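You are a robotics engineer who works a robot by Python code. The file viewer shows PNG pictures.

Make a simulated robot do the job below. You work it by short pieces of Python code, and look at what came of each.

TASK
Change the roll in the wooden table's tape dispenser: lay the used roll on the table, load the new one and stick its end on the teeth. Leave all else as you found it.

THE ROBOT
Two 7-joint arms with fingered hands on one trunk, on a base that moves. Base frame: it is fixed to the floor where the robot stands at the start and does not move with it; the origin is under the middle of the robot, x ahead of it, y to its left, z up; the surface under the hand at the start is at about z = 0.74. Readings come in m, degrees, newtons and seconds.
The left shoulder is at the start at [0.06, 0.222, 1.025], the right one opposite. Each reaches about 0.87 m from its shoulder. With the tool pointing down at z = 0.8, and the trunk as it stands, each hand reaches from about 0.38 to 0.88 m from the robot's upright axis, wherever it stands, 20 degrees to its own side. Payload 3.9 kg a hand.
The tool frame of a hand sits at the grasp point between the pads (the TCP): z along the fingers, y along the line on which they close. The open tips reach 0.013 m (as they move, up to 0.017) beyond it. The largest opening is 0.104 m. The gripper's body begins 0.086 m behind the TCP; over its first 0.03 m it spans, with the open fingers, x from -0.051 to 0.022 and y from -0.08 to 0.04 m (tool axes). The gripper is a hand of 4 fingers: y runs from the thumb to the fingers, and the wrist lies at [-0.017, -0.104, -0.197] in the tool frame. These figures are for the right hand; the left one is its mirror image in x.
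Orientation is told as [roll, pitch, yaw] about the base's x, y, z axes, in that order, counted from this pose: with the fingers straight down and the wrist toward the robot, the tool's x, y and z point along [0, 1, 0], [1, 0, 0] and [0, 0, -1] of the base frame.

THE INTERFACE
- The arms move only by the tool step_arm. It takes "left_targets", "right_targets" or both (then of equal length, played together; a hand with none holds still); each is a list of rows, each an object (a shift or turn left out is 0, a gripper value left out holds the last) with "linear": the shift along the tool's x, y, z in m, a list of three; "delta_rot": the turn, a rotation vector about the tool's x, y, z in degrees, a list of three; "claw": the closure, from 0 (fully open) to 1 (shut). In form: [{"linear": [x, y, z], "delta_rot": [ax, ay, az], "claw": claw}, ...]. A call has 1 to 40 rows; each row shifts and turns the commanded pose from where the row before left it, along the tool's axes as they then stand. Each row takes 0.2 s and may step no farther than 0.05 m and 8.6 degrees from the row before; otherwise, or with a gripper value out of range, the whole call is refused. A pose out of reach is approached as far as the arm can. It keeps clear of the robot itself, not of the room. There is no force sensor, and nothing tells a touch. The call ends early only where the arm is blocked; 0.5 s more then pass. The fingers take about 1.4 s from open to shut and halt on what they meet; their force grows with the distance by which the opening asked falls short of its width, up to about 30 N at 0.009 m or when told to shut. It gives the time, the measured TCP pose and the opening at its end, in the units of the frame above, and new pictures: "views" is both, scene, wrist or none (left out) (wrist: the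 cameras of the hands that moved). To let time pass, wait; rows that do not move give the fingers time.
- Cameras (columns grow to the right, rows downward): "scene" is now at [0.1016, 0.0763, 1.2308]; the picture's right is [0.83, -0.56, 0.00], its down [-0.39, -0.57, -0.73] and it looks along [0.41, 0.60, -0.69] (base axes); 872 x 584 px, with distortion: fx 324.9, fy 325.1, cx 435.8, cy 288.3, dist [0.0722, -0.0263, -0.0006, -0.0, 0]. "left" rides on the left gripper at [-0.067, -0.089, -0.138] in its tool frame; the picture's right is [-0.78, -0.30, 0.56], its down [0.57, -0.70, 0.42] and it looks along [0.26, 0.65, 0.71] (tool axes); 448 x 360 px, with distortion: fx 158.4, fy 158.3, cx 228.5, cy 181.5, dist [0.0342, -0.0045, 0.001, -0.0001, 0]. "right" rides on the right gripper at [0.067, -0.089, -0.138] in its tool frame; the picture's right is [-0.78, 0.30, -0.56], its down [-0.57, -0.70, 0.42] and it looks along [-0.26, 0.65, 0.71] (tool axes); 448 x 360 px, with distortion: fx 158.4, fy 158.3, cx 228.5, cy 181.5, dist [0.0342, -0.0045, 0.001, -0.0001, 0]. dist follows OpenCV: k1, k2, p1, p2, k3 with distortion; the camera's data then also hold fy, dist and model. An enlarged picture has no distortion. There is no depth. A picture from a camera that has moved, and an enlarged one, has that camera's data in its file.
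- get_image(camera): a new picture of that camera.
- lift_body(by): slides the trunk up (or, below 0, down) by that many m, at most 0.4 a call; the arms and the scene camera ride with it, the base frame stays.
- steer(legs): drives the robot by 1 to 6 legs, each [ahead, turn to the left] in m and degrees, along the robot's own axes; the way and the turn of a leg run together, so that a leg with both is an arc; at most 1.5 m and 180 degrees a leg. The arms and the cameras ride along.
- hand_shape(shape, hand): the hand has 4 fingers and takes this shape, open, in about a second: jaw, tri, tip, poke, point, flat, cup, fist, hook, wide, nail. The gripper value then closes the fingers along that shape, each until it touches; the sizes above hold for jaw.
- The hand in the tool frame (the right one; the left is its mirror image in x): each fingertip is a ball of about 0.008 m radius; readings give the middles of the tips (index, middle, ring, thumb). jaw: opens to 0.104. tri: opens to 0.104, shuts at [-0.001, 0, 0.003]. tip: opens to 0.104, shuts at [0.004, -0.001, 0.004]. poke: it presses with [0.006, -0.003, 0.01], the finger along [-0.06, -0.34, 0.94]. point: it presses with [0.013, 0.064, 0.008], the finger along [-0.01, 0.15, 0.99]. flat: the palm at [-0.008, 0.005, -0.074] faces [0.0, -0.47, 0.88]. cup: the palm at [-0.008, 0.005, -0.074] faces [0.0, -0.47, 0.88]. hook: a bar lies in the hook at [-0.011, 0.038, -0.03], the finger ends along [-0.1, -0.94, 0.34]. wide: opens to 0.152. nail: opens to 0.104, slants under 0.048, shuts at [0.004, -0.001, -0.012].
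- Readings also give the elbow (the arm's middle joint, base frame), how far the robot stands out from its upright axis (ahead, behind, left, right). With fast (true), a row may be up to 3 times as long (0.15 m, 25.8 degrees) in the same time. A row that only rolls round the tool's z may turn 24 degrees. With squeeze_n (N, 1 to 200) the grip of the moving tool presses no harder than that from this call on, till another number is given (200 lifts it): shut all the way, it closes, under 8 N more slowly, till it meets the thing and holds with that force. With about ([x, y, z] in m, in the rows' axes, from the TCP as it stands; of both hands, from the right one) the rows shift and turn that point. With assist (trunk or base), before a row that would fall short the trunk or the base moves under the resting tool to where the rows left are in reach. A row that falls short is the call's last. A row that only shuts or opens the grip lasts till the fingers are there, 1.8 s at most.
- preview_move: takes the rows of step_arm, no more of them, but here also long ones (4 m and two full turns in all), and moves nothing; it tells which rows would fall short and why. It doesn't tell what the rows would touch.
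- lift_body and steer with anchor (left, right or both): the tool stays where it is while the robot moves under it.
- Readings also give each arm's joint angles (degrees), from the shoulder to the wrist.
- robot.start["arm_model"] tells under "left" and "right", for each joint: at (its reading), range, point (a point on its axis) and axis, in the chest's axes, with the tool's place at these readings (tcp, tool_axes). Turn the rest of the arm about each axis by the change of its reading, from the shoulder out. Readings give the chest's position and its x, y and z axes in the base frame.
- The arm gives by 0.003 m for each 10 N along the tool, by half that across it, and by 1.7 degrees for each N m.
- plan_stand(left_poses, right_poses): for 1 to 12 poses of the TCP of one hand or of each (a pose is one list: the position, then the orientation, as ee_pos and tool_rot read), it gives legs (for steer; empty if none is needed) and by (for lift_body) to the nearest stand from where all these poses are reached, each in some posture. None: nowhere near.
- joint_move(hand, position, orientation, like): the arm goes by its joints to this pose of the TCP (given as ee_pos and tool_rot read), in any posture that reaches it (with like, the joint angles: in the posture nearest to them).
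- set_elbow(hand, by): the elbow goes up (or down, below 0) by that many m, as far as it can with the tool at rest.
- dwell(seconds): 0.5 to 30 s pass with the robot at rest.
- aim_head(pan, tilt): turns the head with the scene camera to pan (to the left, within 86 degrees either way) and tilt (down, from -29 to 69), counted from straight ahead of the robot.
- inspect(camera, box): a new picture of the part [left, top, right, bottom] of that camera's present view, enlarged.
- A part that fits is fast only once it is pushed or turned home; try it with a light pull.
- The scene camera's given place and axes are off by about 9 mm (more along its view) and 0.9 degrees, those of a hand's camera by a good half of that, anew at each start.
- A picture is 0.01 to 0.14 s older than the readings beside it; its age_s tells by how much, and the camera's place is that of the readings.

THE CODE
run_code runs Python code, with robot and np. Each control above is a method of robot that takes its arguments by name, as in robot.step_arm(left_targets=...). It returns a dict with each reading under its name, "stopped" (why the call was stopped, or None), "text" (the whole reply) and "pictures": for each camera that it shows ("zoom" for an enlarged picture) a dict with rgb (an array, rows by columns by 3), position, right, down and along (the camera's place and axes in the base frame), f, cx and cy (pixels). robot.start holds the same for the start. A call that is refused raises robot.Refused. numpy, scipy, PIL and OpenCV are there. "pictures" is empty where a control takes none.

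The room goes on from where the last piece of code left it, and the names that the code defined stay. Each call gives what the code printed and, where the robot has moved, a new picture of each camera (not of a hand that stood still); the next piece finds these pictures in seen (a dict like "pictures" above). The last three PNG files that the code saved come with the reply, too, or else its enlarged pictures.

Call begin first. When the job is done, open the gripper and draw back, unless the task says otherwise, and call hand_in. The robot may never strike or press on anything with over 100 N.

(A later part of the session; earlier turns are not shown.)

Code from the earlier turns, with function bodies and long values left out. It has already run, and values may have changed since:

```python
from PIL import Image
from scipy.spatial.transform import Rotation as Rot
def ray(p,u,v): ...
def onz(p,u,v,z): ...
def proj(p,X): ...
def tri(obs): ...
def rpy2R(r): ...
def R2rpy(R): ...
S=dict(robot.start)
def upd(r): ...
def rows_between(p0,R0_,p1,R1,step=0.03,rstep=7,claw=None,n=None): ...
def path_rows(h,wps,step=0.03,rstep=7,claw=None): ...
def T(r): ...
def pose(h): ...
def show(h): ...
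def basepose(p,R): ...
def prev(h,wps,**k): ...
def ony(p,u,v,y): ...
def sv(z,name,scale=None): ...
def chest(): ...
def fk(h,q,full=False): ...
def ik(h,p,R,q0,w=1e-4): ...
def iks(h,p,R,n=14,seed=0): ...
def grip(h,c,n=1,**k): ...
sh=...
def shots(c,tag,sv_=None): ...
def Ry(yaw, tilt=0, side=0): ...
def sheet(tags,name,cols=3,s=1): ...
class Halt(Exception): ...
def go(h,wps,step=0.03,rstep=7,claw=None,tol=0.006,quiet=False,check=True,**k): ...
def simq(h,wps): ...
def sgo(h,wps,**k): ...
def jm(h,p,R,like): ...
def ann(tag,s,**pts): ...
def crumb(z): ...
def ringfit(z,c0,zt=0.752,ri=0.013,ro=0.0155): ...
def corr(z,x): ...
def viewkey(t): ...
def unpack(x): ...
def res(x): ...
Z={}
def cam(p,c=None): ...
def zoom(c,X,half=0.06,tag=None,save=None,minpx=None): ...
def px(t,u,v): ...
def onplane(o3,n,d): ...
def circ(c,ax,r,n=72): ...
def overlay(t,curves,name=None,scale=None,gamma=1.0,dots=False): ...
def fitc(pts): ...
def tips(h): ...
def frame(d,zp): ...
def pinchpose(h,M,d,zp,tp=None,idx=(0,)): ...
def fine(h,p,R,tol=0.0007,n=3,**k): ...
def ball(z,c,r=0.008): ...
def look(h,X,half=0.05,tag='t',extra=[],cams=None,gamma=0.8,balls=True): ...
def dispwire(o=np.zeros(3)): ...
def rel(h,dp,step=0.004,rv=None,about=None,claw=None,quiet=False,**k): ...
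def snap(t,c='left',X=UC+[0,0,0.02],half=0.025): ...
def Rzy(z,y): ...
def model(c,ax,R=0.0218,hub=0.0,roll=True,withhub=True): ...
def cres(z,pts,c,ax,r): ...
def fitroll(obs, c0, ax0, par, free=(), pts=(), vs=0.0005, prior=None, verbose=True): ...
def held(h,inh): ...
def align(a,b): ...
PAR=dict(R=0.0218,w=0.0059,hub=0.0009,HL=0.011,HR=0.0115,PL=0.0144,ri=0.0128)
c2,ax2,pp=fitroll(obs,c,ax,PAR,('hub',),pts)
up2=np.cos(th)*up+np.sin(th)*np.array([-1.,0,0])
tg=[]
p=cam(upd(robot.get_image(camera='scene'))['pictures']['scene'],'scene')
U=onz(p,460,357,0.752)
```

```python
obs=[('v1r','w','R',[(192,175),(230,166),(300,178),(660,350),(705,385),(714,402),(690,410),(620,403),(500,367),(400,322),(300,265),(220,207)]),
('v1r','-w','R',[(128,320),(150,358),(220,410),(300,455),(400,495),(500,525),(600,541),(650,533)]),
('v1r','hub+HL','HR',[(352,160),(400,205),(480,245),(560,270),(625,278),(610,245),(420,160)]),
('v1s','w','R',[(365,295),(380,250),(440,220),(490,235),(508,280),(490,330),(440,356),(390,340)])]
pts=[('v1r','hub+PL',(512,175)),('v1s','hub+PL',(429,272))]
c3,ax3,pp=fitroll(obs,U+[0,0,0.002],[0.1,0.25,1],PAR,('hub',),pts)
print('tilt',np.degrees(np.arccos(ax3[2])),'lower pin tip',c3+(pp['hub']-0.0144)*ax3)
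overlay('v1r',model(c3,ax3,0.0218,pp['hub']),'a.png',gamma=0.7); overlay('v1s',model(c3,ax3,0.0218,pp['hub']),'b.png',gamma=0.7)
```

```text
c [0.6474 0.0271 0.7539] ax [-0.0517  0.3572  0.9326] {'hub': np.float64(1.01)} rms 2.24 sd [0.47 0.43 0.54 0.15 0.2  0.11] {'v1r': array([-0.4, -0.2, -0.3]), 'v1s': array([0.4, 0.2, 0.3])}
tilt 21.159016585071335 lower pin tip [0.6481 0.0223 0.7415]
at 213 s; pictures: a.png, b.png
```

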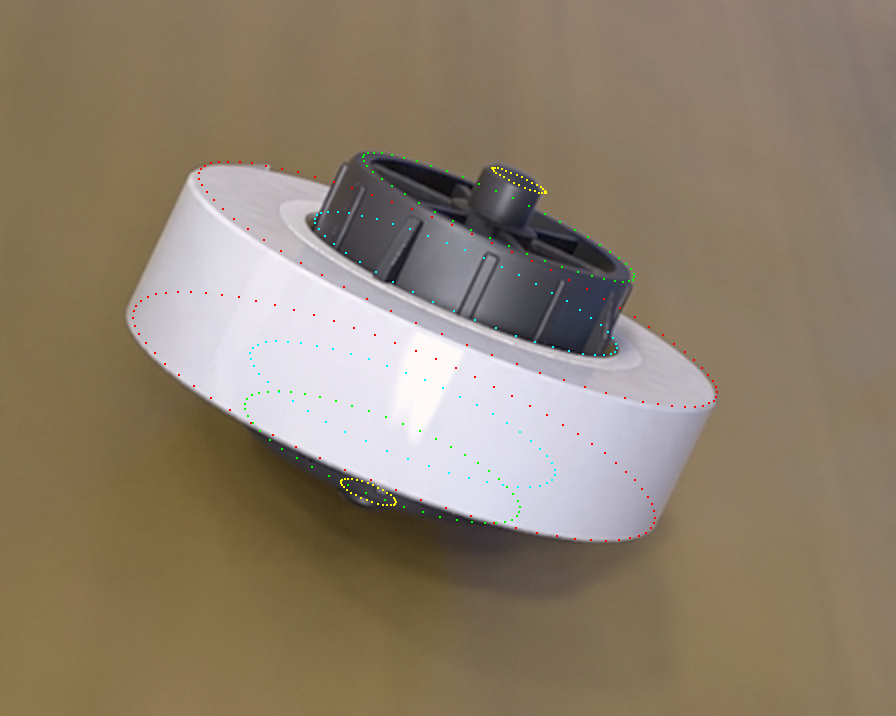

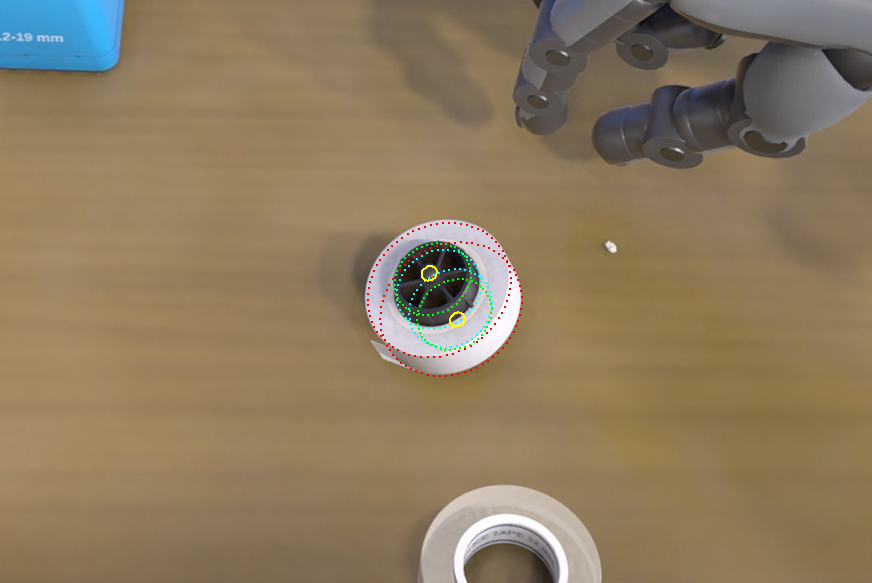

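```python
rel('right',[0,-0.02,0.07],step=0.03)
upd(robot.hand_shape(shape='tri',hand='right')); grip('right',0.76,squeeze_n=20); tp=np.array(S['right_fingertips']); print(S['right_finger_gap'],tp)
upd(robot.hand_shape(shape='tip',hand='left')); grip('left',0.9)
sgo('left',[([0.67,0.17,0.86],Ry(-60,25)),([0.68,0.15,0.785],Ry(-65,28))])
Rt=Rzy(-ax3,[0.45,0.9,0]); print(R2rpy(Rt))
cen=np.array([-0.001,(tp[:2,1].mean()+tp[3,1])/2+0.0015,0.0035]); print(cen)
top=c3+0.0059*ax3
pR_=top+0.008*ax3-Rt@cen
sgo('right',[(pR_+0.05*ax3,Rt),(pR_+0.015*ax3,Rt)],step=0.02); fine('right',pR_+0.015*ax3,Rt)
look('right',c3+0.012*ax3,0.04,tag='w0',extra=[],cams=['right','left','scene'],balls=True)
```

```text
right pos [ 0.7    -0.0401  0.847 ] rpy [ -0.1 -28.1  69.7] gap 0.0088 q [19.1, 50.8, -20.4, 108.3, 98.9, -51.3, -47.4] elbow [ 0.3252 -0.3519  0.9529] t 214.2
0.0251 [[ 0.0087  0.0209  0.0049]
 [-0.0115  0.0204  0.004 ]
 [-0.0297 -0.0068 -0.0534]
 [-0.0005 -0.0215  0.0026]]
left pos [0.6812 0.1496 0.784 ] rpy [  0.  -28.3 -65.1] gap 0.0089 q [34.9, 62.9, -55.7, 111.2, 104.1, -18.8, -44.1] elbow [0.3563 0.5376 1.0188] t 224.0
[-13.0228  16.8235  59.6053]
[-0.001   0.0011  0.0035]
right pos [0.6438 0.0383 0.7827] rpy [-13.2  16.7  59.4] gap 0.0259 q [40.7, 40.3, -58.3, 115.4, 40.4, -78.2, 8.0] elbow [ 0.4156 -0.2865  0.9674] t 226.3
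right pos [0.6453 0.0393 0.7829] rpy [-12.9  16.8  59.3] gap 0.0259 q [41.0, 39.9, -58.3, 114.9, 40.7, -78.4, 8.1] elbow [ 0.4175 -0.2804  0.9661] t 227.9
at 228 s; pictures: scene, right, left, a.png, b.png, c.png
```

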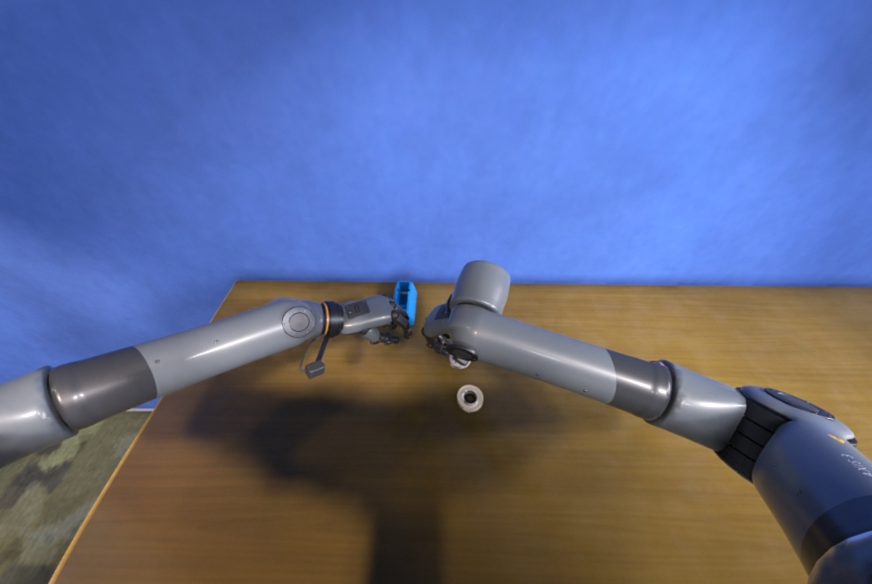

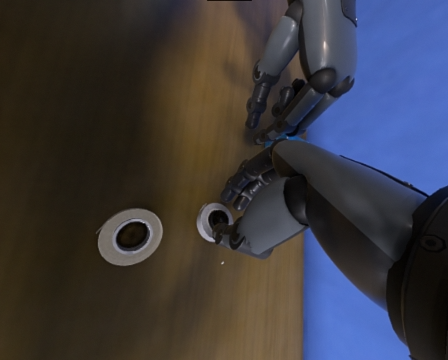

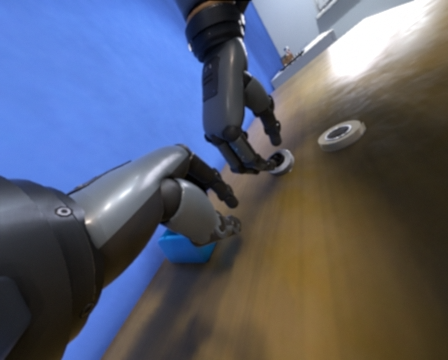

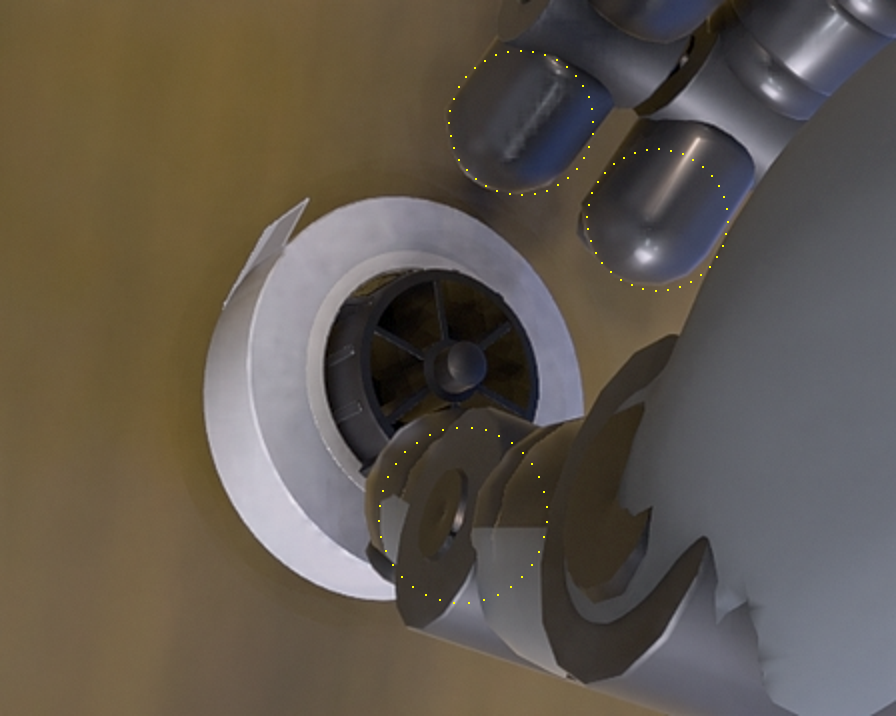

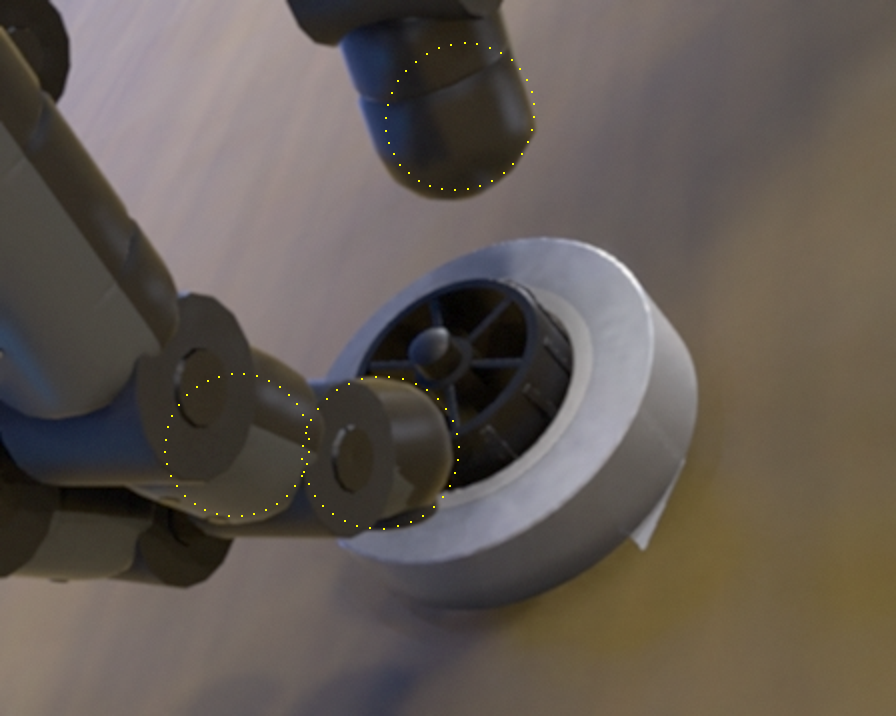

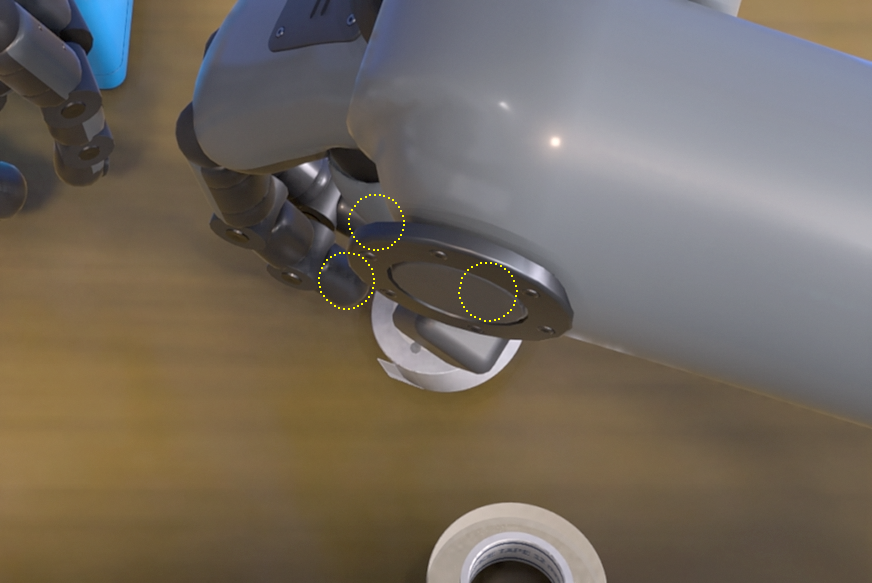

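```python
rel('right',-0.012*ax3,step=0.004)
grip('right',0.815); print(S['right_finger_gap'],S['right_fingertips'])
rel('right',-0.003*ax3,step=0.002)
for q in tips('right')[[0,1,3]]: d=q-c3; print('axial',d@ax3,'radial',np.linalg.norm(d-(d@ax3)*ax3))
look('right',c3+0.005*ax3,0.035,tag='w1',extra=[],cams=['right','left'],balls=False)
```

```text
right pos [0.6453 0.0342 0.7716] rpy [-12.9  16.9  59.3] gap 0.0259 q [40.0, 40.2, -58.9, 114.0, 39.9, -76.9, 7.5] elbow [ 0.4149 -0.2838  0.9616] t 229.0
0.0199 [[0.0081, 0.0159, 0.0028], [-0.0111, 0.0154, 0.0029], [-0.0302, -0.0069, -0.0563], [-0.0006, -0.0149, 0.0021]]
right pos [0.645  0.0343 0.7705] rpy [-13.   16.8  59.3] gap 0.0193 q [39.9, 40.2, -58.9, 114.0, 39.7, -76.7, 7.5] elbow [ 0.4132 -0.2858  0.9597] t 230.8
axial 0.015414090139855043 radial 0.01848503848801246
axial 0.01447539421700894 radial 0.01852651863082013
axial 0.01582249226108334 radial 0.017032806032281786
at 231 s; pictures: scene, right, a.png, b.png
```

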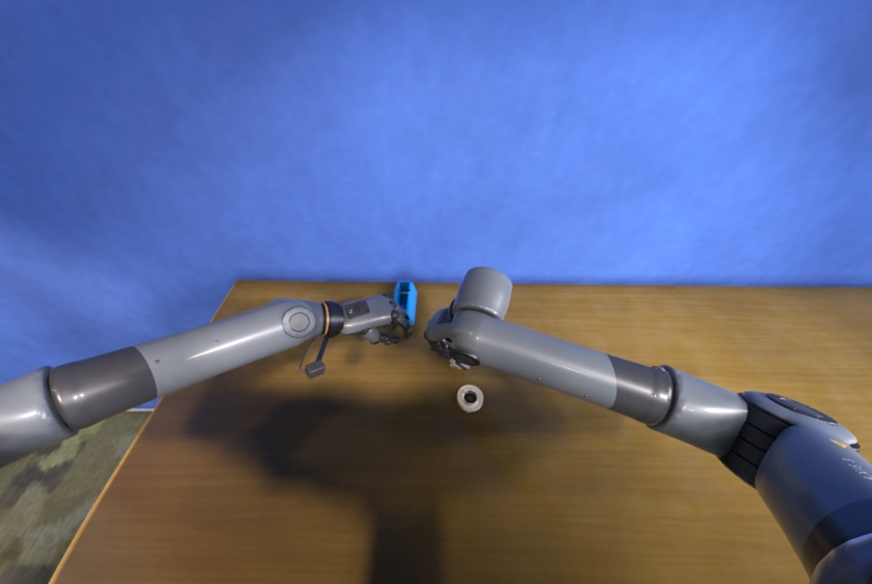

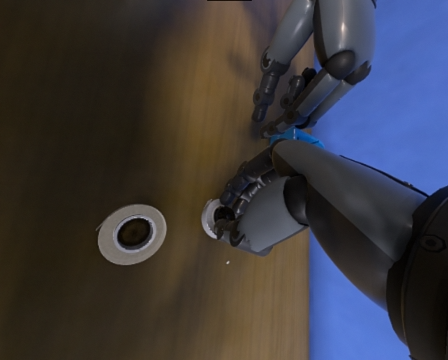

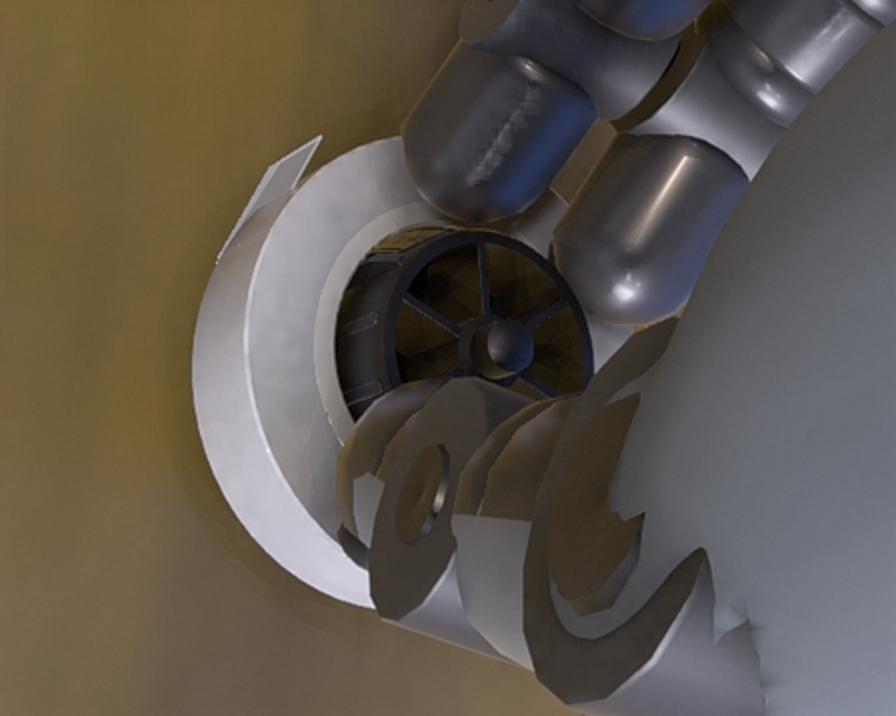

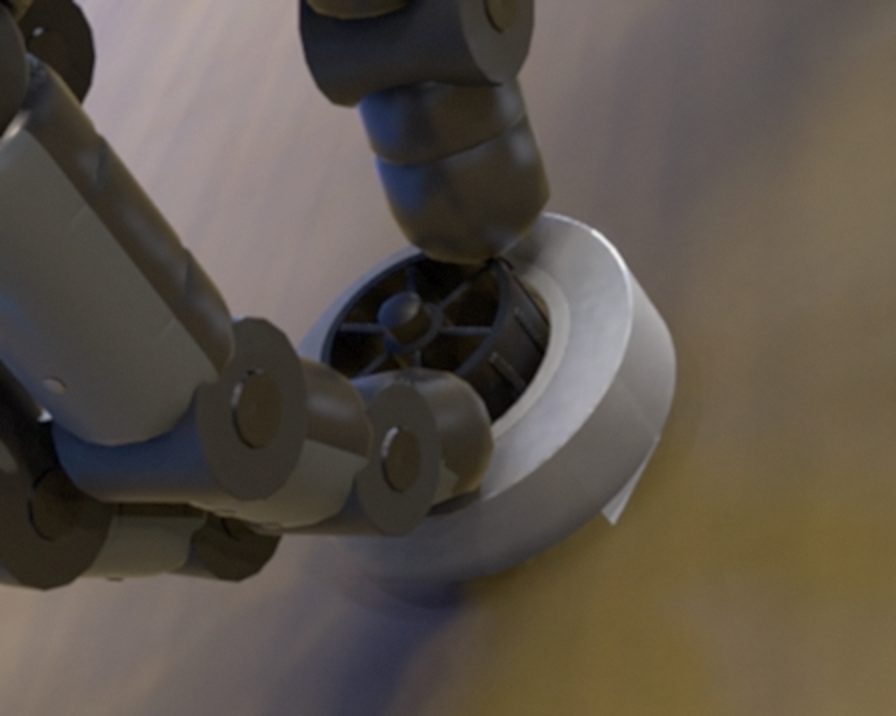

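```python
pin=np.array([0.6481,0.0223,0.7415]); rv=np.degrees(Rot.from_matrix(align(ax3,np.array([0,0,1.]))).as_rotvec())
for i in range(3): rel('right',[0,0,0],rv=rv/3,about=pin,rstep=2.5,quiet=i<2)
print(S['right_fingertips'],tips('right')[[0,1,3]])
sgo('left',[([0.70,0.14,0.785],Ry(-45,30))])
U=pin+[0,0,0.014]
look('right',U,0.035,tag='w2',extra=[],cams=['right','left','scene'],balls=False)
```

```text
right pos [0.6471 0.0238 0.7738] rpy [ 0.1 -0.3 61. ] gap 0.0189 q [28.9, 47.8, -46.9, 116.5, 54.9, -58.0, -1.8] elbow [ 0.3628 -0.3294  0.9575] t 233.8
[[0.0081, 0.0168, 0.0033], [-0.011, 0.0161, 0.0036], [-0.0302, -0.0073, -0.0549], [-0.0003, -0.0181, 0.0031]] [[0.6482 0.0424 0.7706]
 [0.6645 0.0325 0.7703]
 [0.6386 0.0078 0.7706]]
left pos [0.7004 0.1398 0.7845] rpy [  0.2 -29.9 -44.8] gap 0.0088 q [12.8, 44.0, -41.1, 113.4, 32.0, -24.0, 9.6] elbow [0.294  0.487  0.9113] t 234.9
at 235 s; pictures: scene, right, left, a.png, b.png, c.png
```

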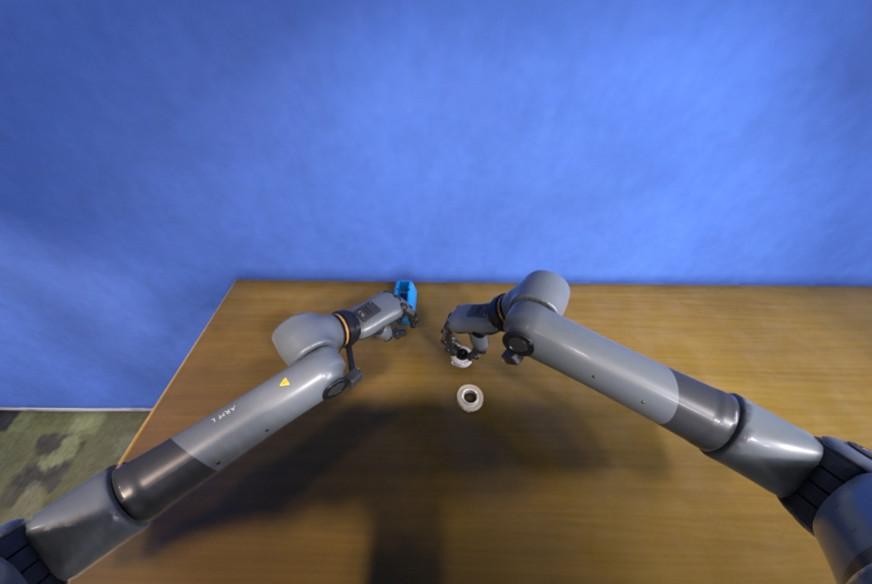

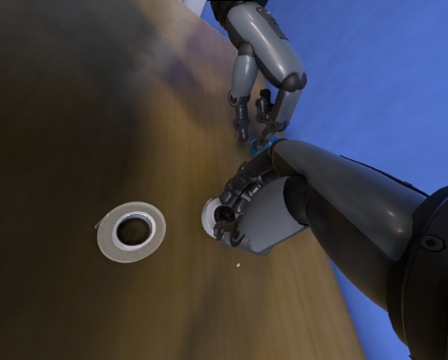

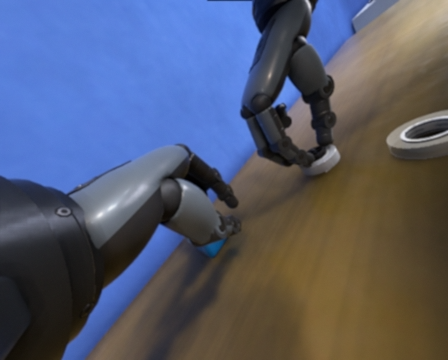

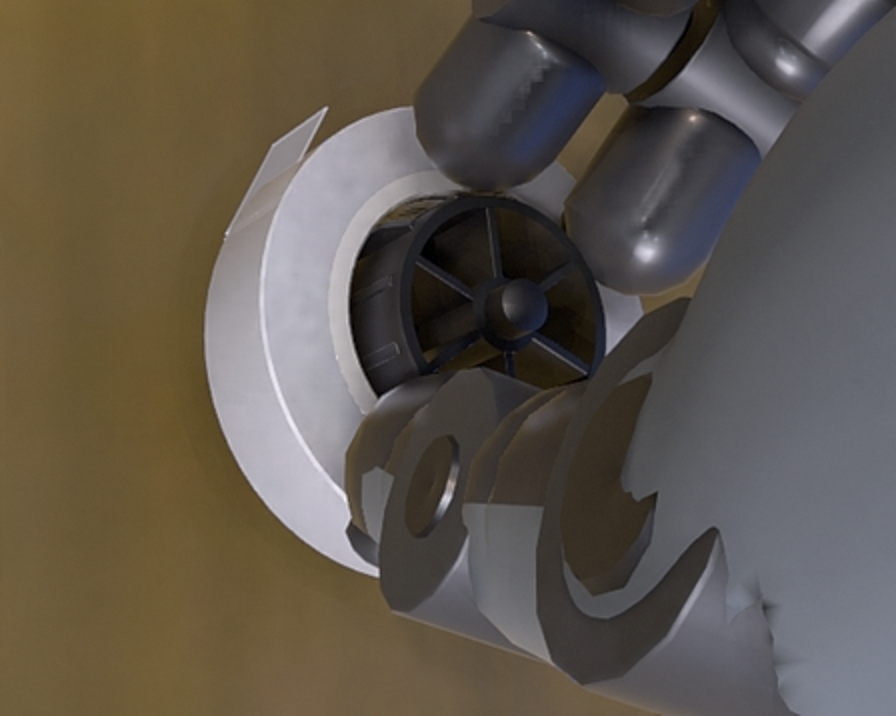

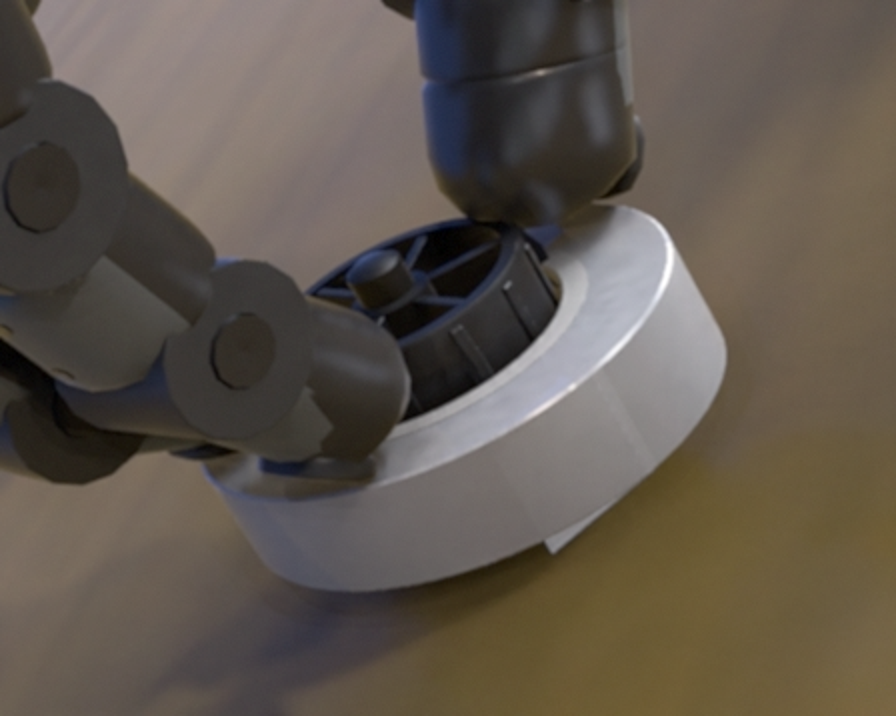

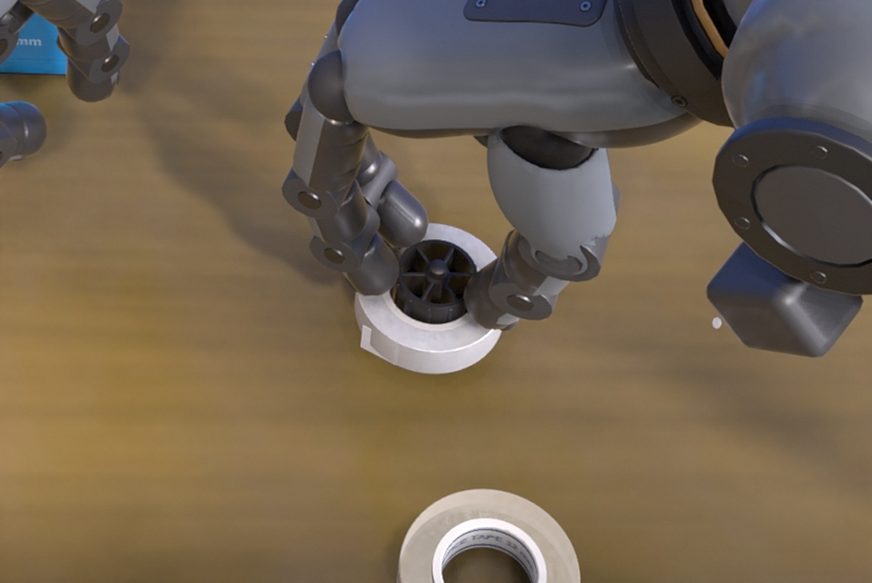

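```python
p,R=pose('right'); yv=R[:,1]
grip('right',0.775); print(S['right_finger_gap'],S['right_fingertips'])
rel('right',-0.001*yv+[0,0,-0.003],step=0.0015); print(S['right_finger_gap'],S['right_fingertips'])
look('right',U,0.035,tag='w3',extra=[],cams=['right','left','scene'],balls=False)
```

```text
0.0224 [[0.0078, 0.018, 0.0043], [-0.0111, 0.0173, 0.0046], [-0.0302, -0.0073, -0.0549], [0.0002, -0.0202, 0.0033]]
right pos [0.6469 0.0237 0.7711] rpy [ 0.1 -0.5 61.2] gap 0.0245 q [28.8, 48.0, -46.8, 116.7, 54.9, -57.8, -1.9] elbow [ 0.3606 -0.3278  0.9561] t 236.5
0.0245 [[0.0085, 0.0188, 0.0038], [-0.0105, 0.0197, 0.0039], [-0.0303, -0.0064, -0.0544], [0.0002, -0.0202, 0.0033]]
at 236 s; pictures: scene, right, a.png, b.png, c.png
```

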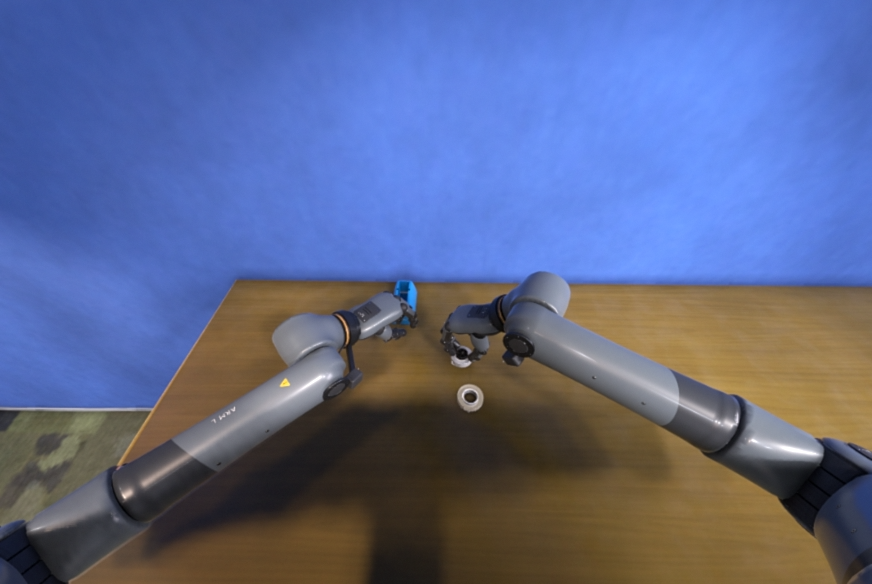

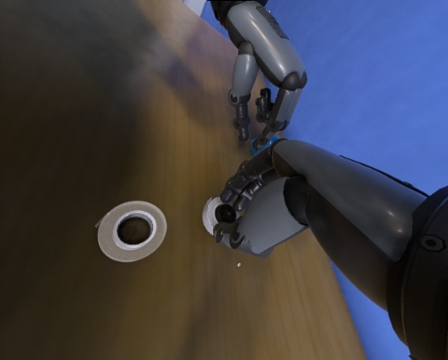

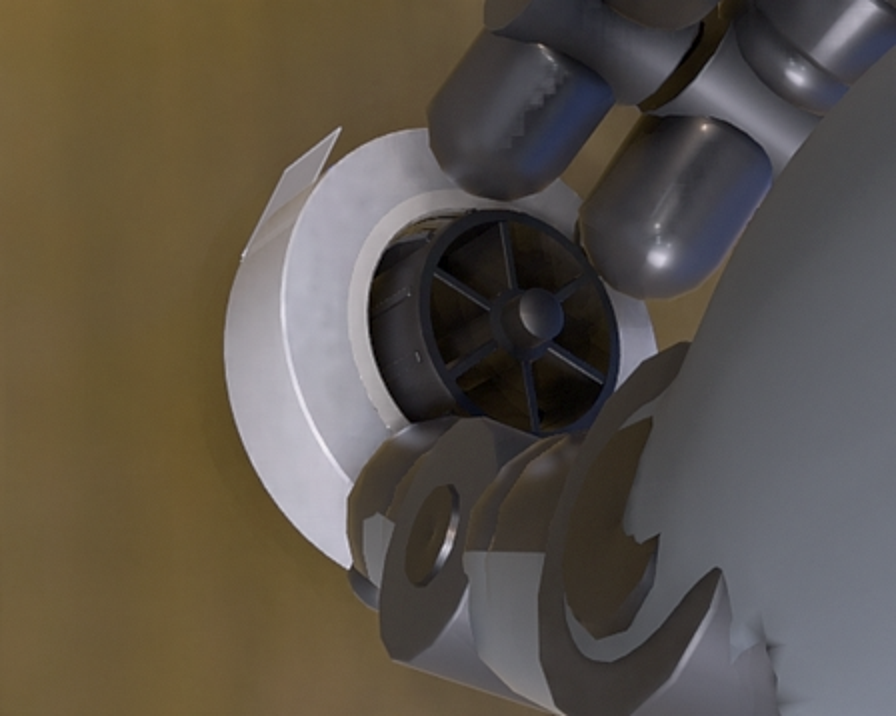

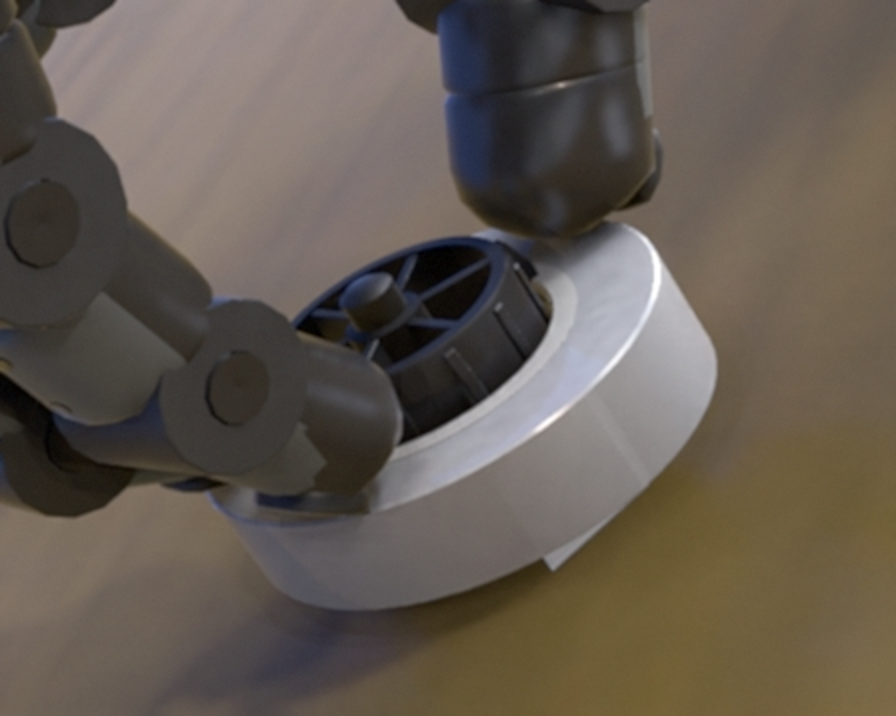

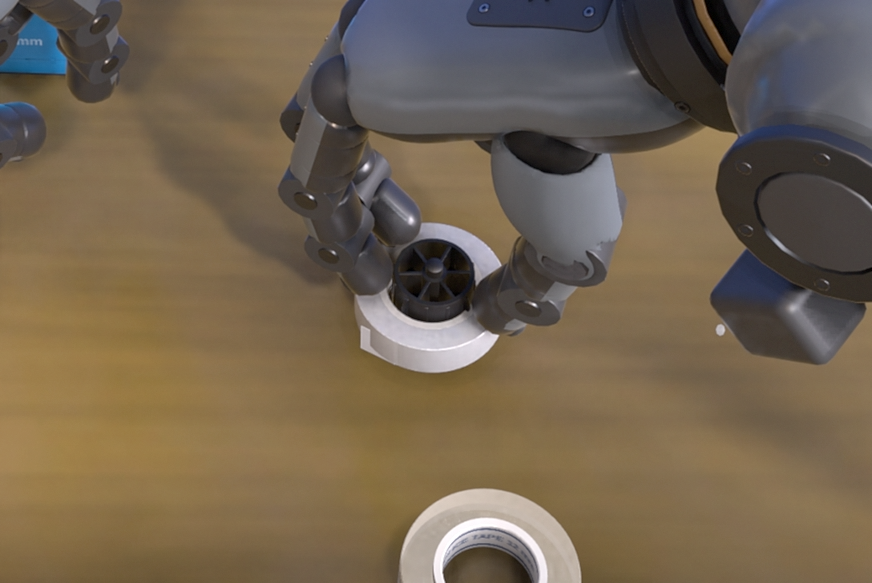

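```python
grip('right',0.808); print(S['right_finger_gap'],S['right_fingertips'])
z0=pose('right')[0][2]; cmd=z0; tg=[]
snap('e0','left',U,0.028)
for i in range(3):
    rel('right',[0,0,-0.002],step=0.001,quiet=True); cmd-=0.002; p,R=pose('right')
    print(p,np.round(R2rpy(R),1),'force~',round((p[2]-cmd)/0.0003),S['right_finger_gap'],S['right_fingertips']); snap(f'e{i+1}','left',U,0.028)
sheet(tg,'a.png',2); zoom('right',U,0.03,None,'b.png');
```

```text
0.0211 [[0.0077, 0.0169, 0.003], [-0.0109, 0.0163, 0.0032], [-0.0303, -0.007, -0.059], [0.0, -0.0188, 0.0016]]
[0.6474 0.0236 0.7711] [ 0.1 -0.6 61. ] force~ 8 0.0207 [[0.0077, 0.0175, 0.0031], [-0.011, 0.017, 0.0035], [-0.0304, -0.006, -0.0587], [-0.0007, -0.0176, 0.0037]]
[0.6486 0.0223 0.7714] [ 0.1 -0.6 61. ] force~ 15 0.0203 [[0.0082, 0.0172, 0.0032], [-0.011, 0.017, 0.0035], [-0.0303, -0.0042, -0.0614], [-0.0007, -0.0176, 0.0037]]
[0.6481 0.0223 0.7712] [ 0.  -0.5 61.1] force~ 21 0.0215 [[0.0077, 0.0178, 0.0036], [-0.011, 0.017, 0.0035], [-0.03, -0.0072, -0.0572], [-0.0007, -0.0176, 0.0037]]
at 240 s; pictures: scene, a.png, b.png
```

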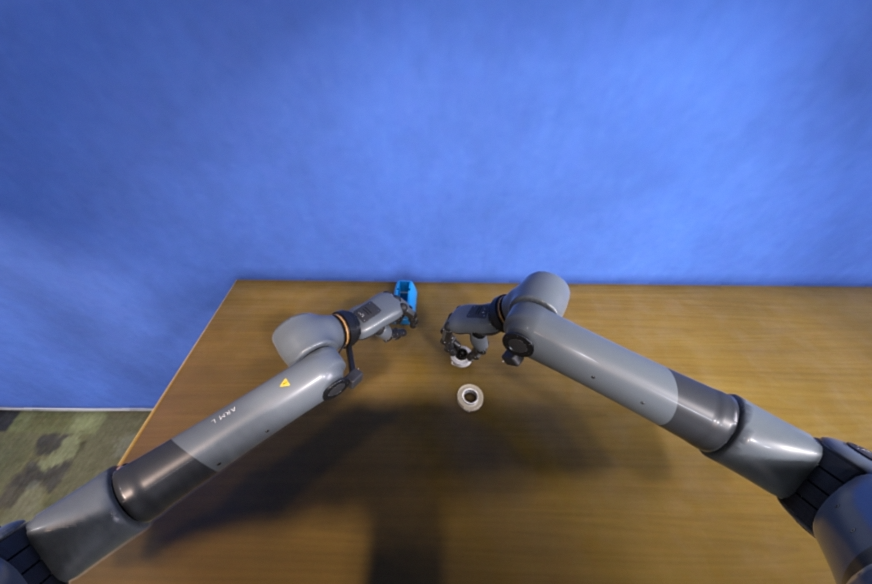

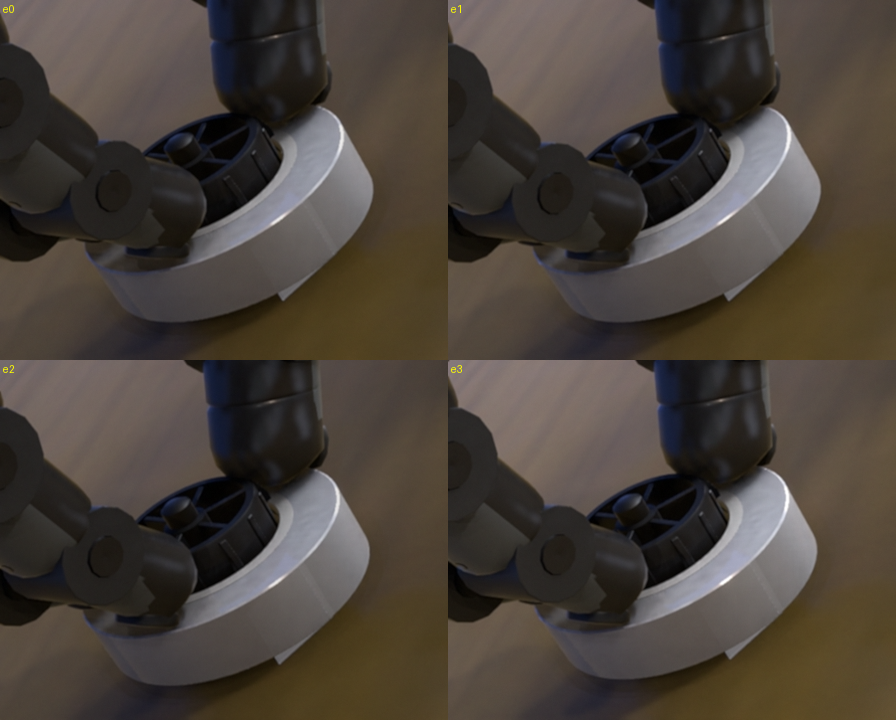

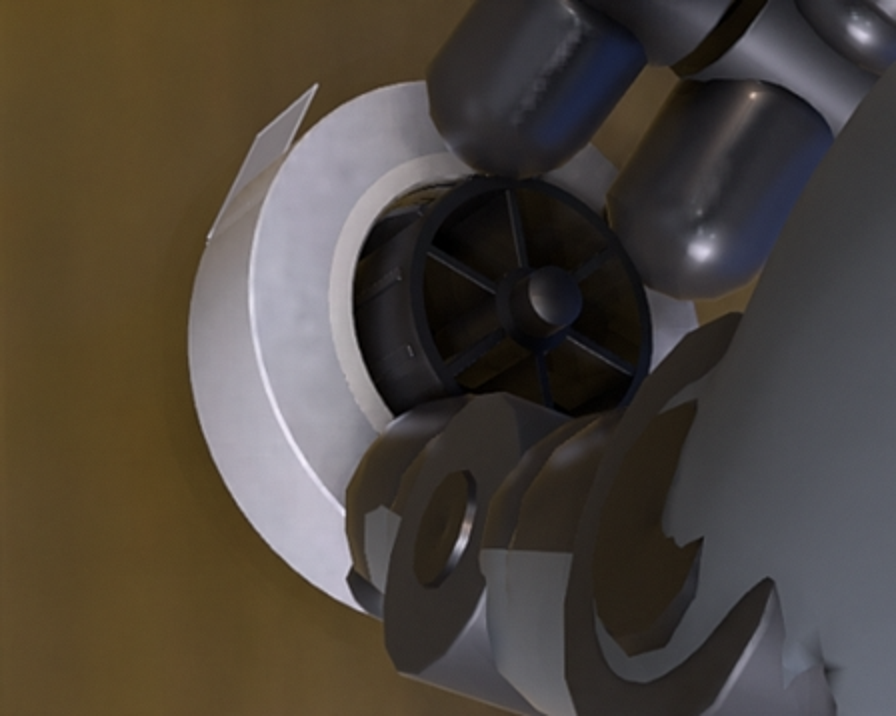

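```python
tg=[]
for i in range(4):
    rel('right',[0,0,-0.0015],step=0.00075,quiet=True); cmd-=0.0015; p,R=pose('right')
    print(p,np.round(R2rpy(R),1),'force~',round((p[2]-cmd)/0.0003),S['right_finger_gap'],S['right_fingertips']); snap(f'e{i+4}','left',U,0.028)
    if p[2]<0.769: break
sheet(tg,'a.png',2); zoom('right',U,0.03,None,'b.png');
```

```text
[0.6487 0.0227 0.7713] [ 0.  -0.5 61.1] force~ 27 0.0211 [[0.0075, 0.0171, 0.004], [-0.0108, 0.0154, 0.0028], [-0.03, -0.0052, -0.0595], [-0.0007, -0.0176, 0.0037]]
[0.6486 0.0227 0.7713] [ 0.  -0.6 61.1] force~ 32 0.0209 [[0.0075, 0.0171, 0.004], [-0.0108, 0.0154, 0.0028], [-0.0305, -0.0057, -0.0611], [-0.0001, -0.0181, 0.0023]]
[0.6485 0.0228 0.771 ] [-0.2 -0.9 61. ] force~ 36 0.0208 [[0.0084, 0.0166, 0.0026], [-0.0108, 0.0154, 0.0028], [-0.0305, -0.0052, -0.0632], [0.0001, -0.0177, 0.0027]]
[0.6483 0.0248 0.77  ] [-0.2 -1.  61.1] force~ 37 0.0204 [[0.0083, 0.0163, 0.0037], [-0.0108, 0.0154, 0.0028], [-0.0299, -0.0048, -0.0612], [0.0003, -0.0197, 0.002]]
at 243 s; pictures: scene, a.png, b.png
```

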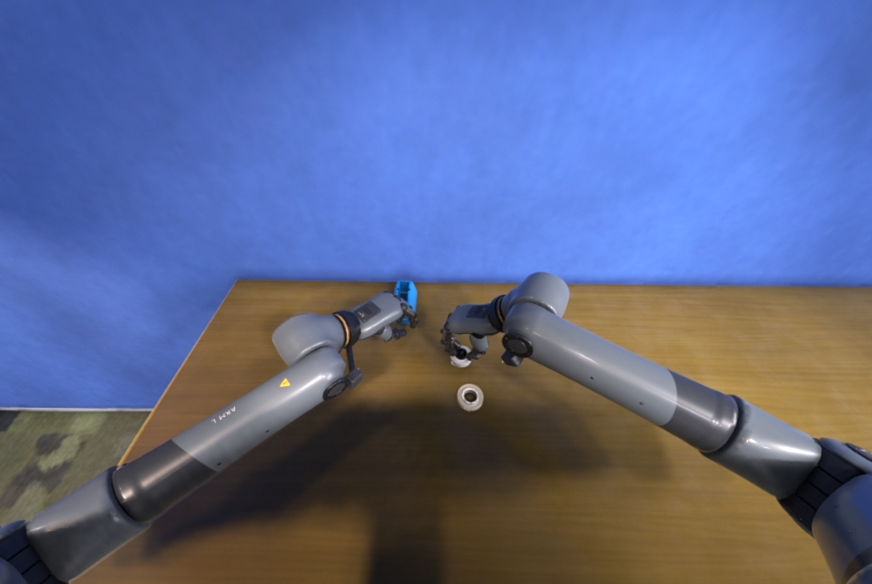

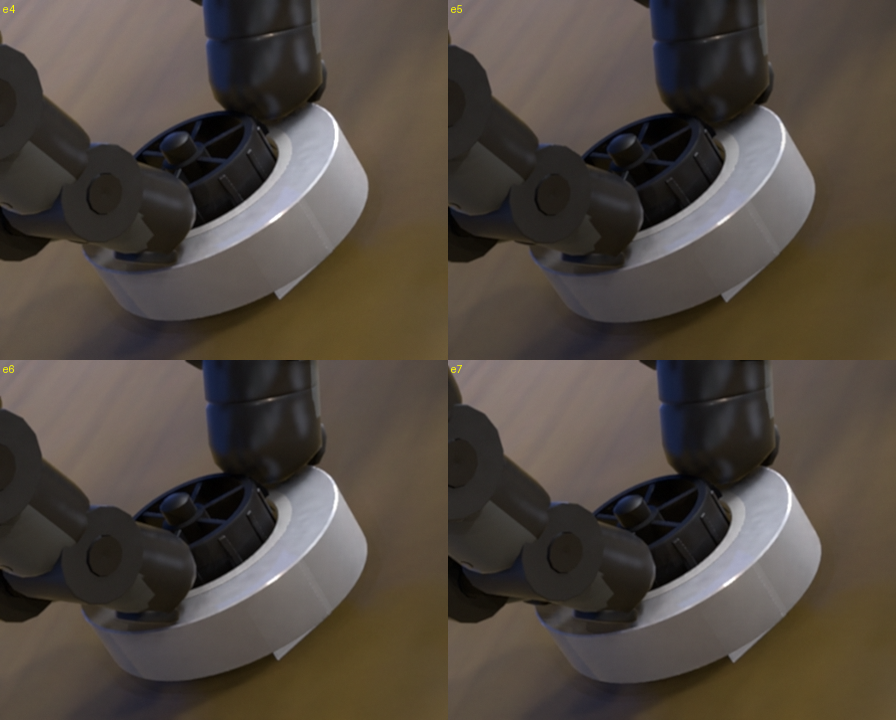

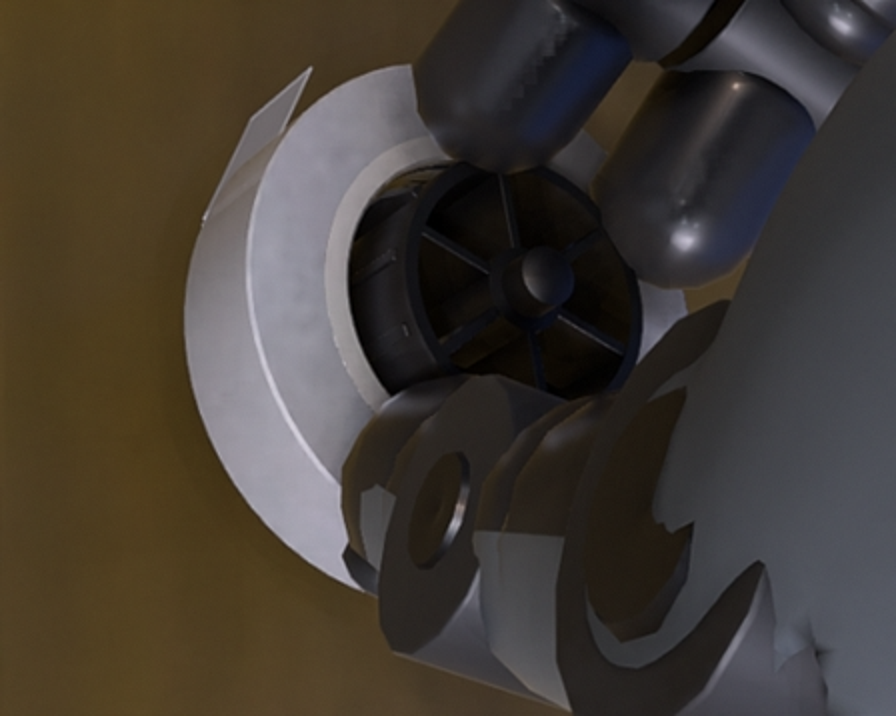

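```python
rel('right',[0,0,0.011],step=0.003); grip('right',0.7); rel('right',[0,0,0.04],step=0.01)
def crop(t,box,s=4,gamma=0.55):
    a=(255*(Z[t]['rgb']/255.)**gamma).astype(np.uint8); k=2 if a.shape[1]<500 else 1
    return Image.fromarray(a).crop([b//k for b in box]).resize(((box[2]-box[0])*s//2,(box[3]-box[1])*s//2),Image.LANCZOS)
ims=[crop('v1r',(280,130,680,400),4),crop('h4_r',(240,300,640,570),4),crop('h2_l',(300,220,700,490),4),crop('p1_r',(200,340,600,610),4)]
sh=Image.new('RGB',(1600,1080)); [sh.paste(im,(800*(i%2),540*(i//2))) for i,im in enumerate(ims)]; sh.save('a.png')
zoom('left',U,0.025,'x0','b.png');
```

```text
right pos [0.647  0.0232 0.7719] rpy [ 0.1 -0.3 61. ] gap 0.0182 q [28.9, 48.0, -46.8, 116.6, 55.1, -58.1, -2.0] elbow [ 0.363  -0.3285  0.9566] t 244.6
right pos [0.647  0.0232 0.7719] rpy [ 0.1 -0.3 61. ] gap 0.0182 q [28.9, 48.0, -46.8, 116.6, 55.1, -58.1, -2.0] elbow [ 0.363  -0.3285  0.9566] t 244.6
time_s: 244.6
left_ee_pos: [0.6137, 0.3638, 0.7838]
left_tool_rot: [0.4, -30.0, -25.8]
left_finger_gap: 0.0088
left_shape: tip
left_fingertips: [[-0.0085, 0.0118, 0.0051], [0.0117, -0.0027, -0.0458], 
Traceback (most recent call last):
  File "code64", line 1, in <module>
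    rel('right',[0,0,0.011],step=0.003); grip('right',0.7); rel('right',[0,0,0.04],step=0.01)
    ~~~^^^^^^^^^^^^^^^^^^^^^^^^^^^^^^^^
  File "code33", line 6, in rel
    return go(h,[(p1,R1)],step=step,claw=claw,quiet=quiet,check=False,**k)
  File "code18", line 12, in go
    if np.linalg.norm(p-np.array(wps[-1][0]))>tol: show(h); print(r['text'][:200]); raise Halt('short')
                                                                                    ^^^^^^^^^^^^^^^^^^^
Halt: short
at 245 s; pictures: scene
```

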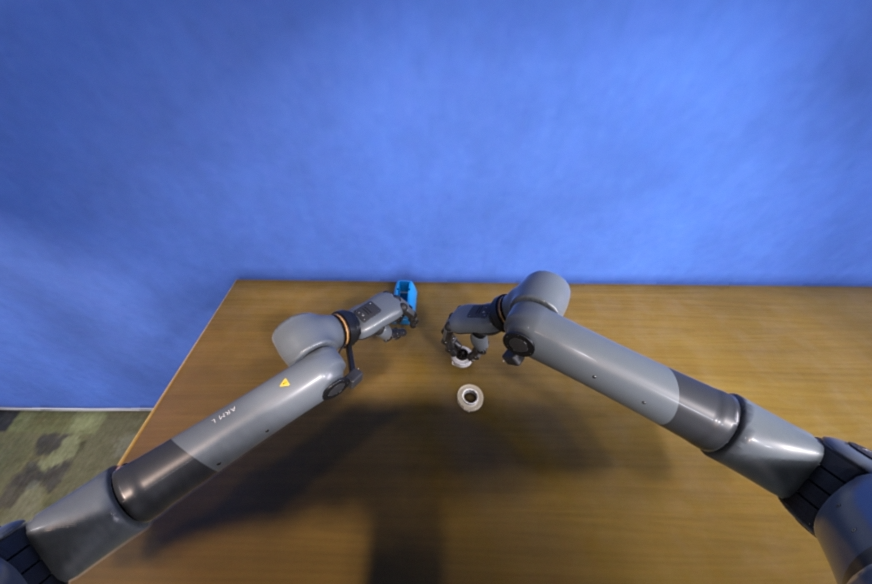

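```python
def crop(t,box,s=4,gamma=0.55):
    a=(255*(Z[t]['rgb']/255.)**gamma).astype(np.uint8); k=2 if a.shape[1]<500 else 1
    return Image.fromarray(a).crop([b//k for b in box]).resize(((box[2]-box[0])*s//2,(box[3]-box[1])*s//2),Image.LANCZOS)
ims=[crop('v1r',(280,130,680,400),4),crop('h4_r',(240,300,640,570),4),crop('h2_l',(300,220,700,490),4),crop('p1_r',(200,340,600,610),4)]
sh=Image.new('RGB',(1600,1080)); [sh.paste(im,(800*(i%2),540*(i//2))) for i,im in enumerate(ims)]; sh.save('a.png')
c=np.array([0.8063,0.1561,0.7757]); 
overlay('r_d_3',model(c,[0,1,0],0.0218,0.0009),'b.png',gamma=0.6); overlay('l_d_3',model(c,[0,1,0],0.0218,0.0009),'c.png',gamma=0.6);
```

```text
at 245 s; pictures: a.png, b.png, c.png
```

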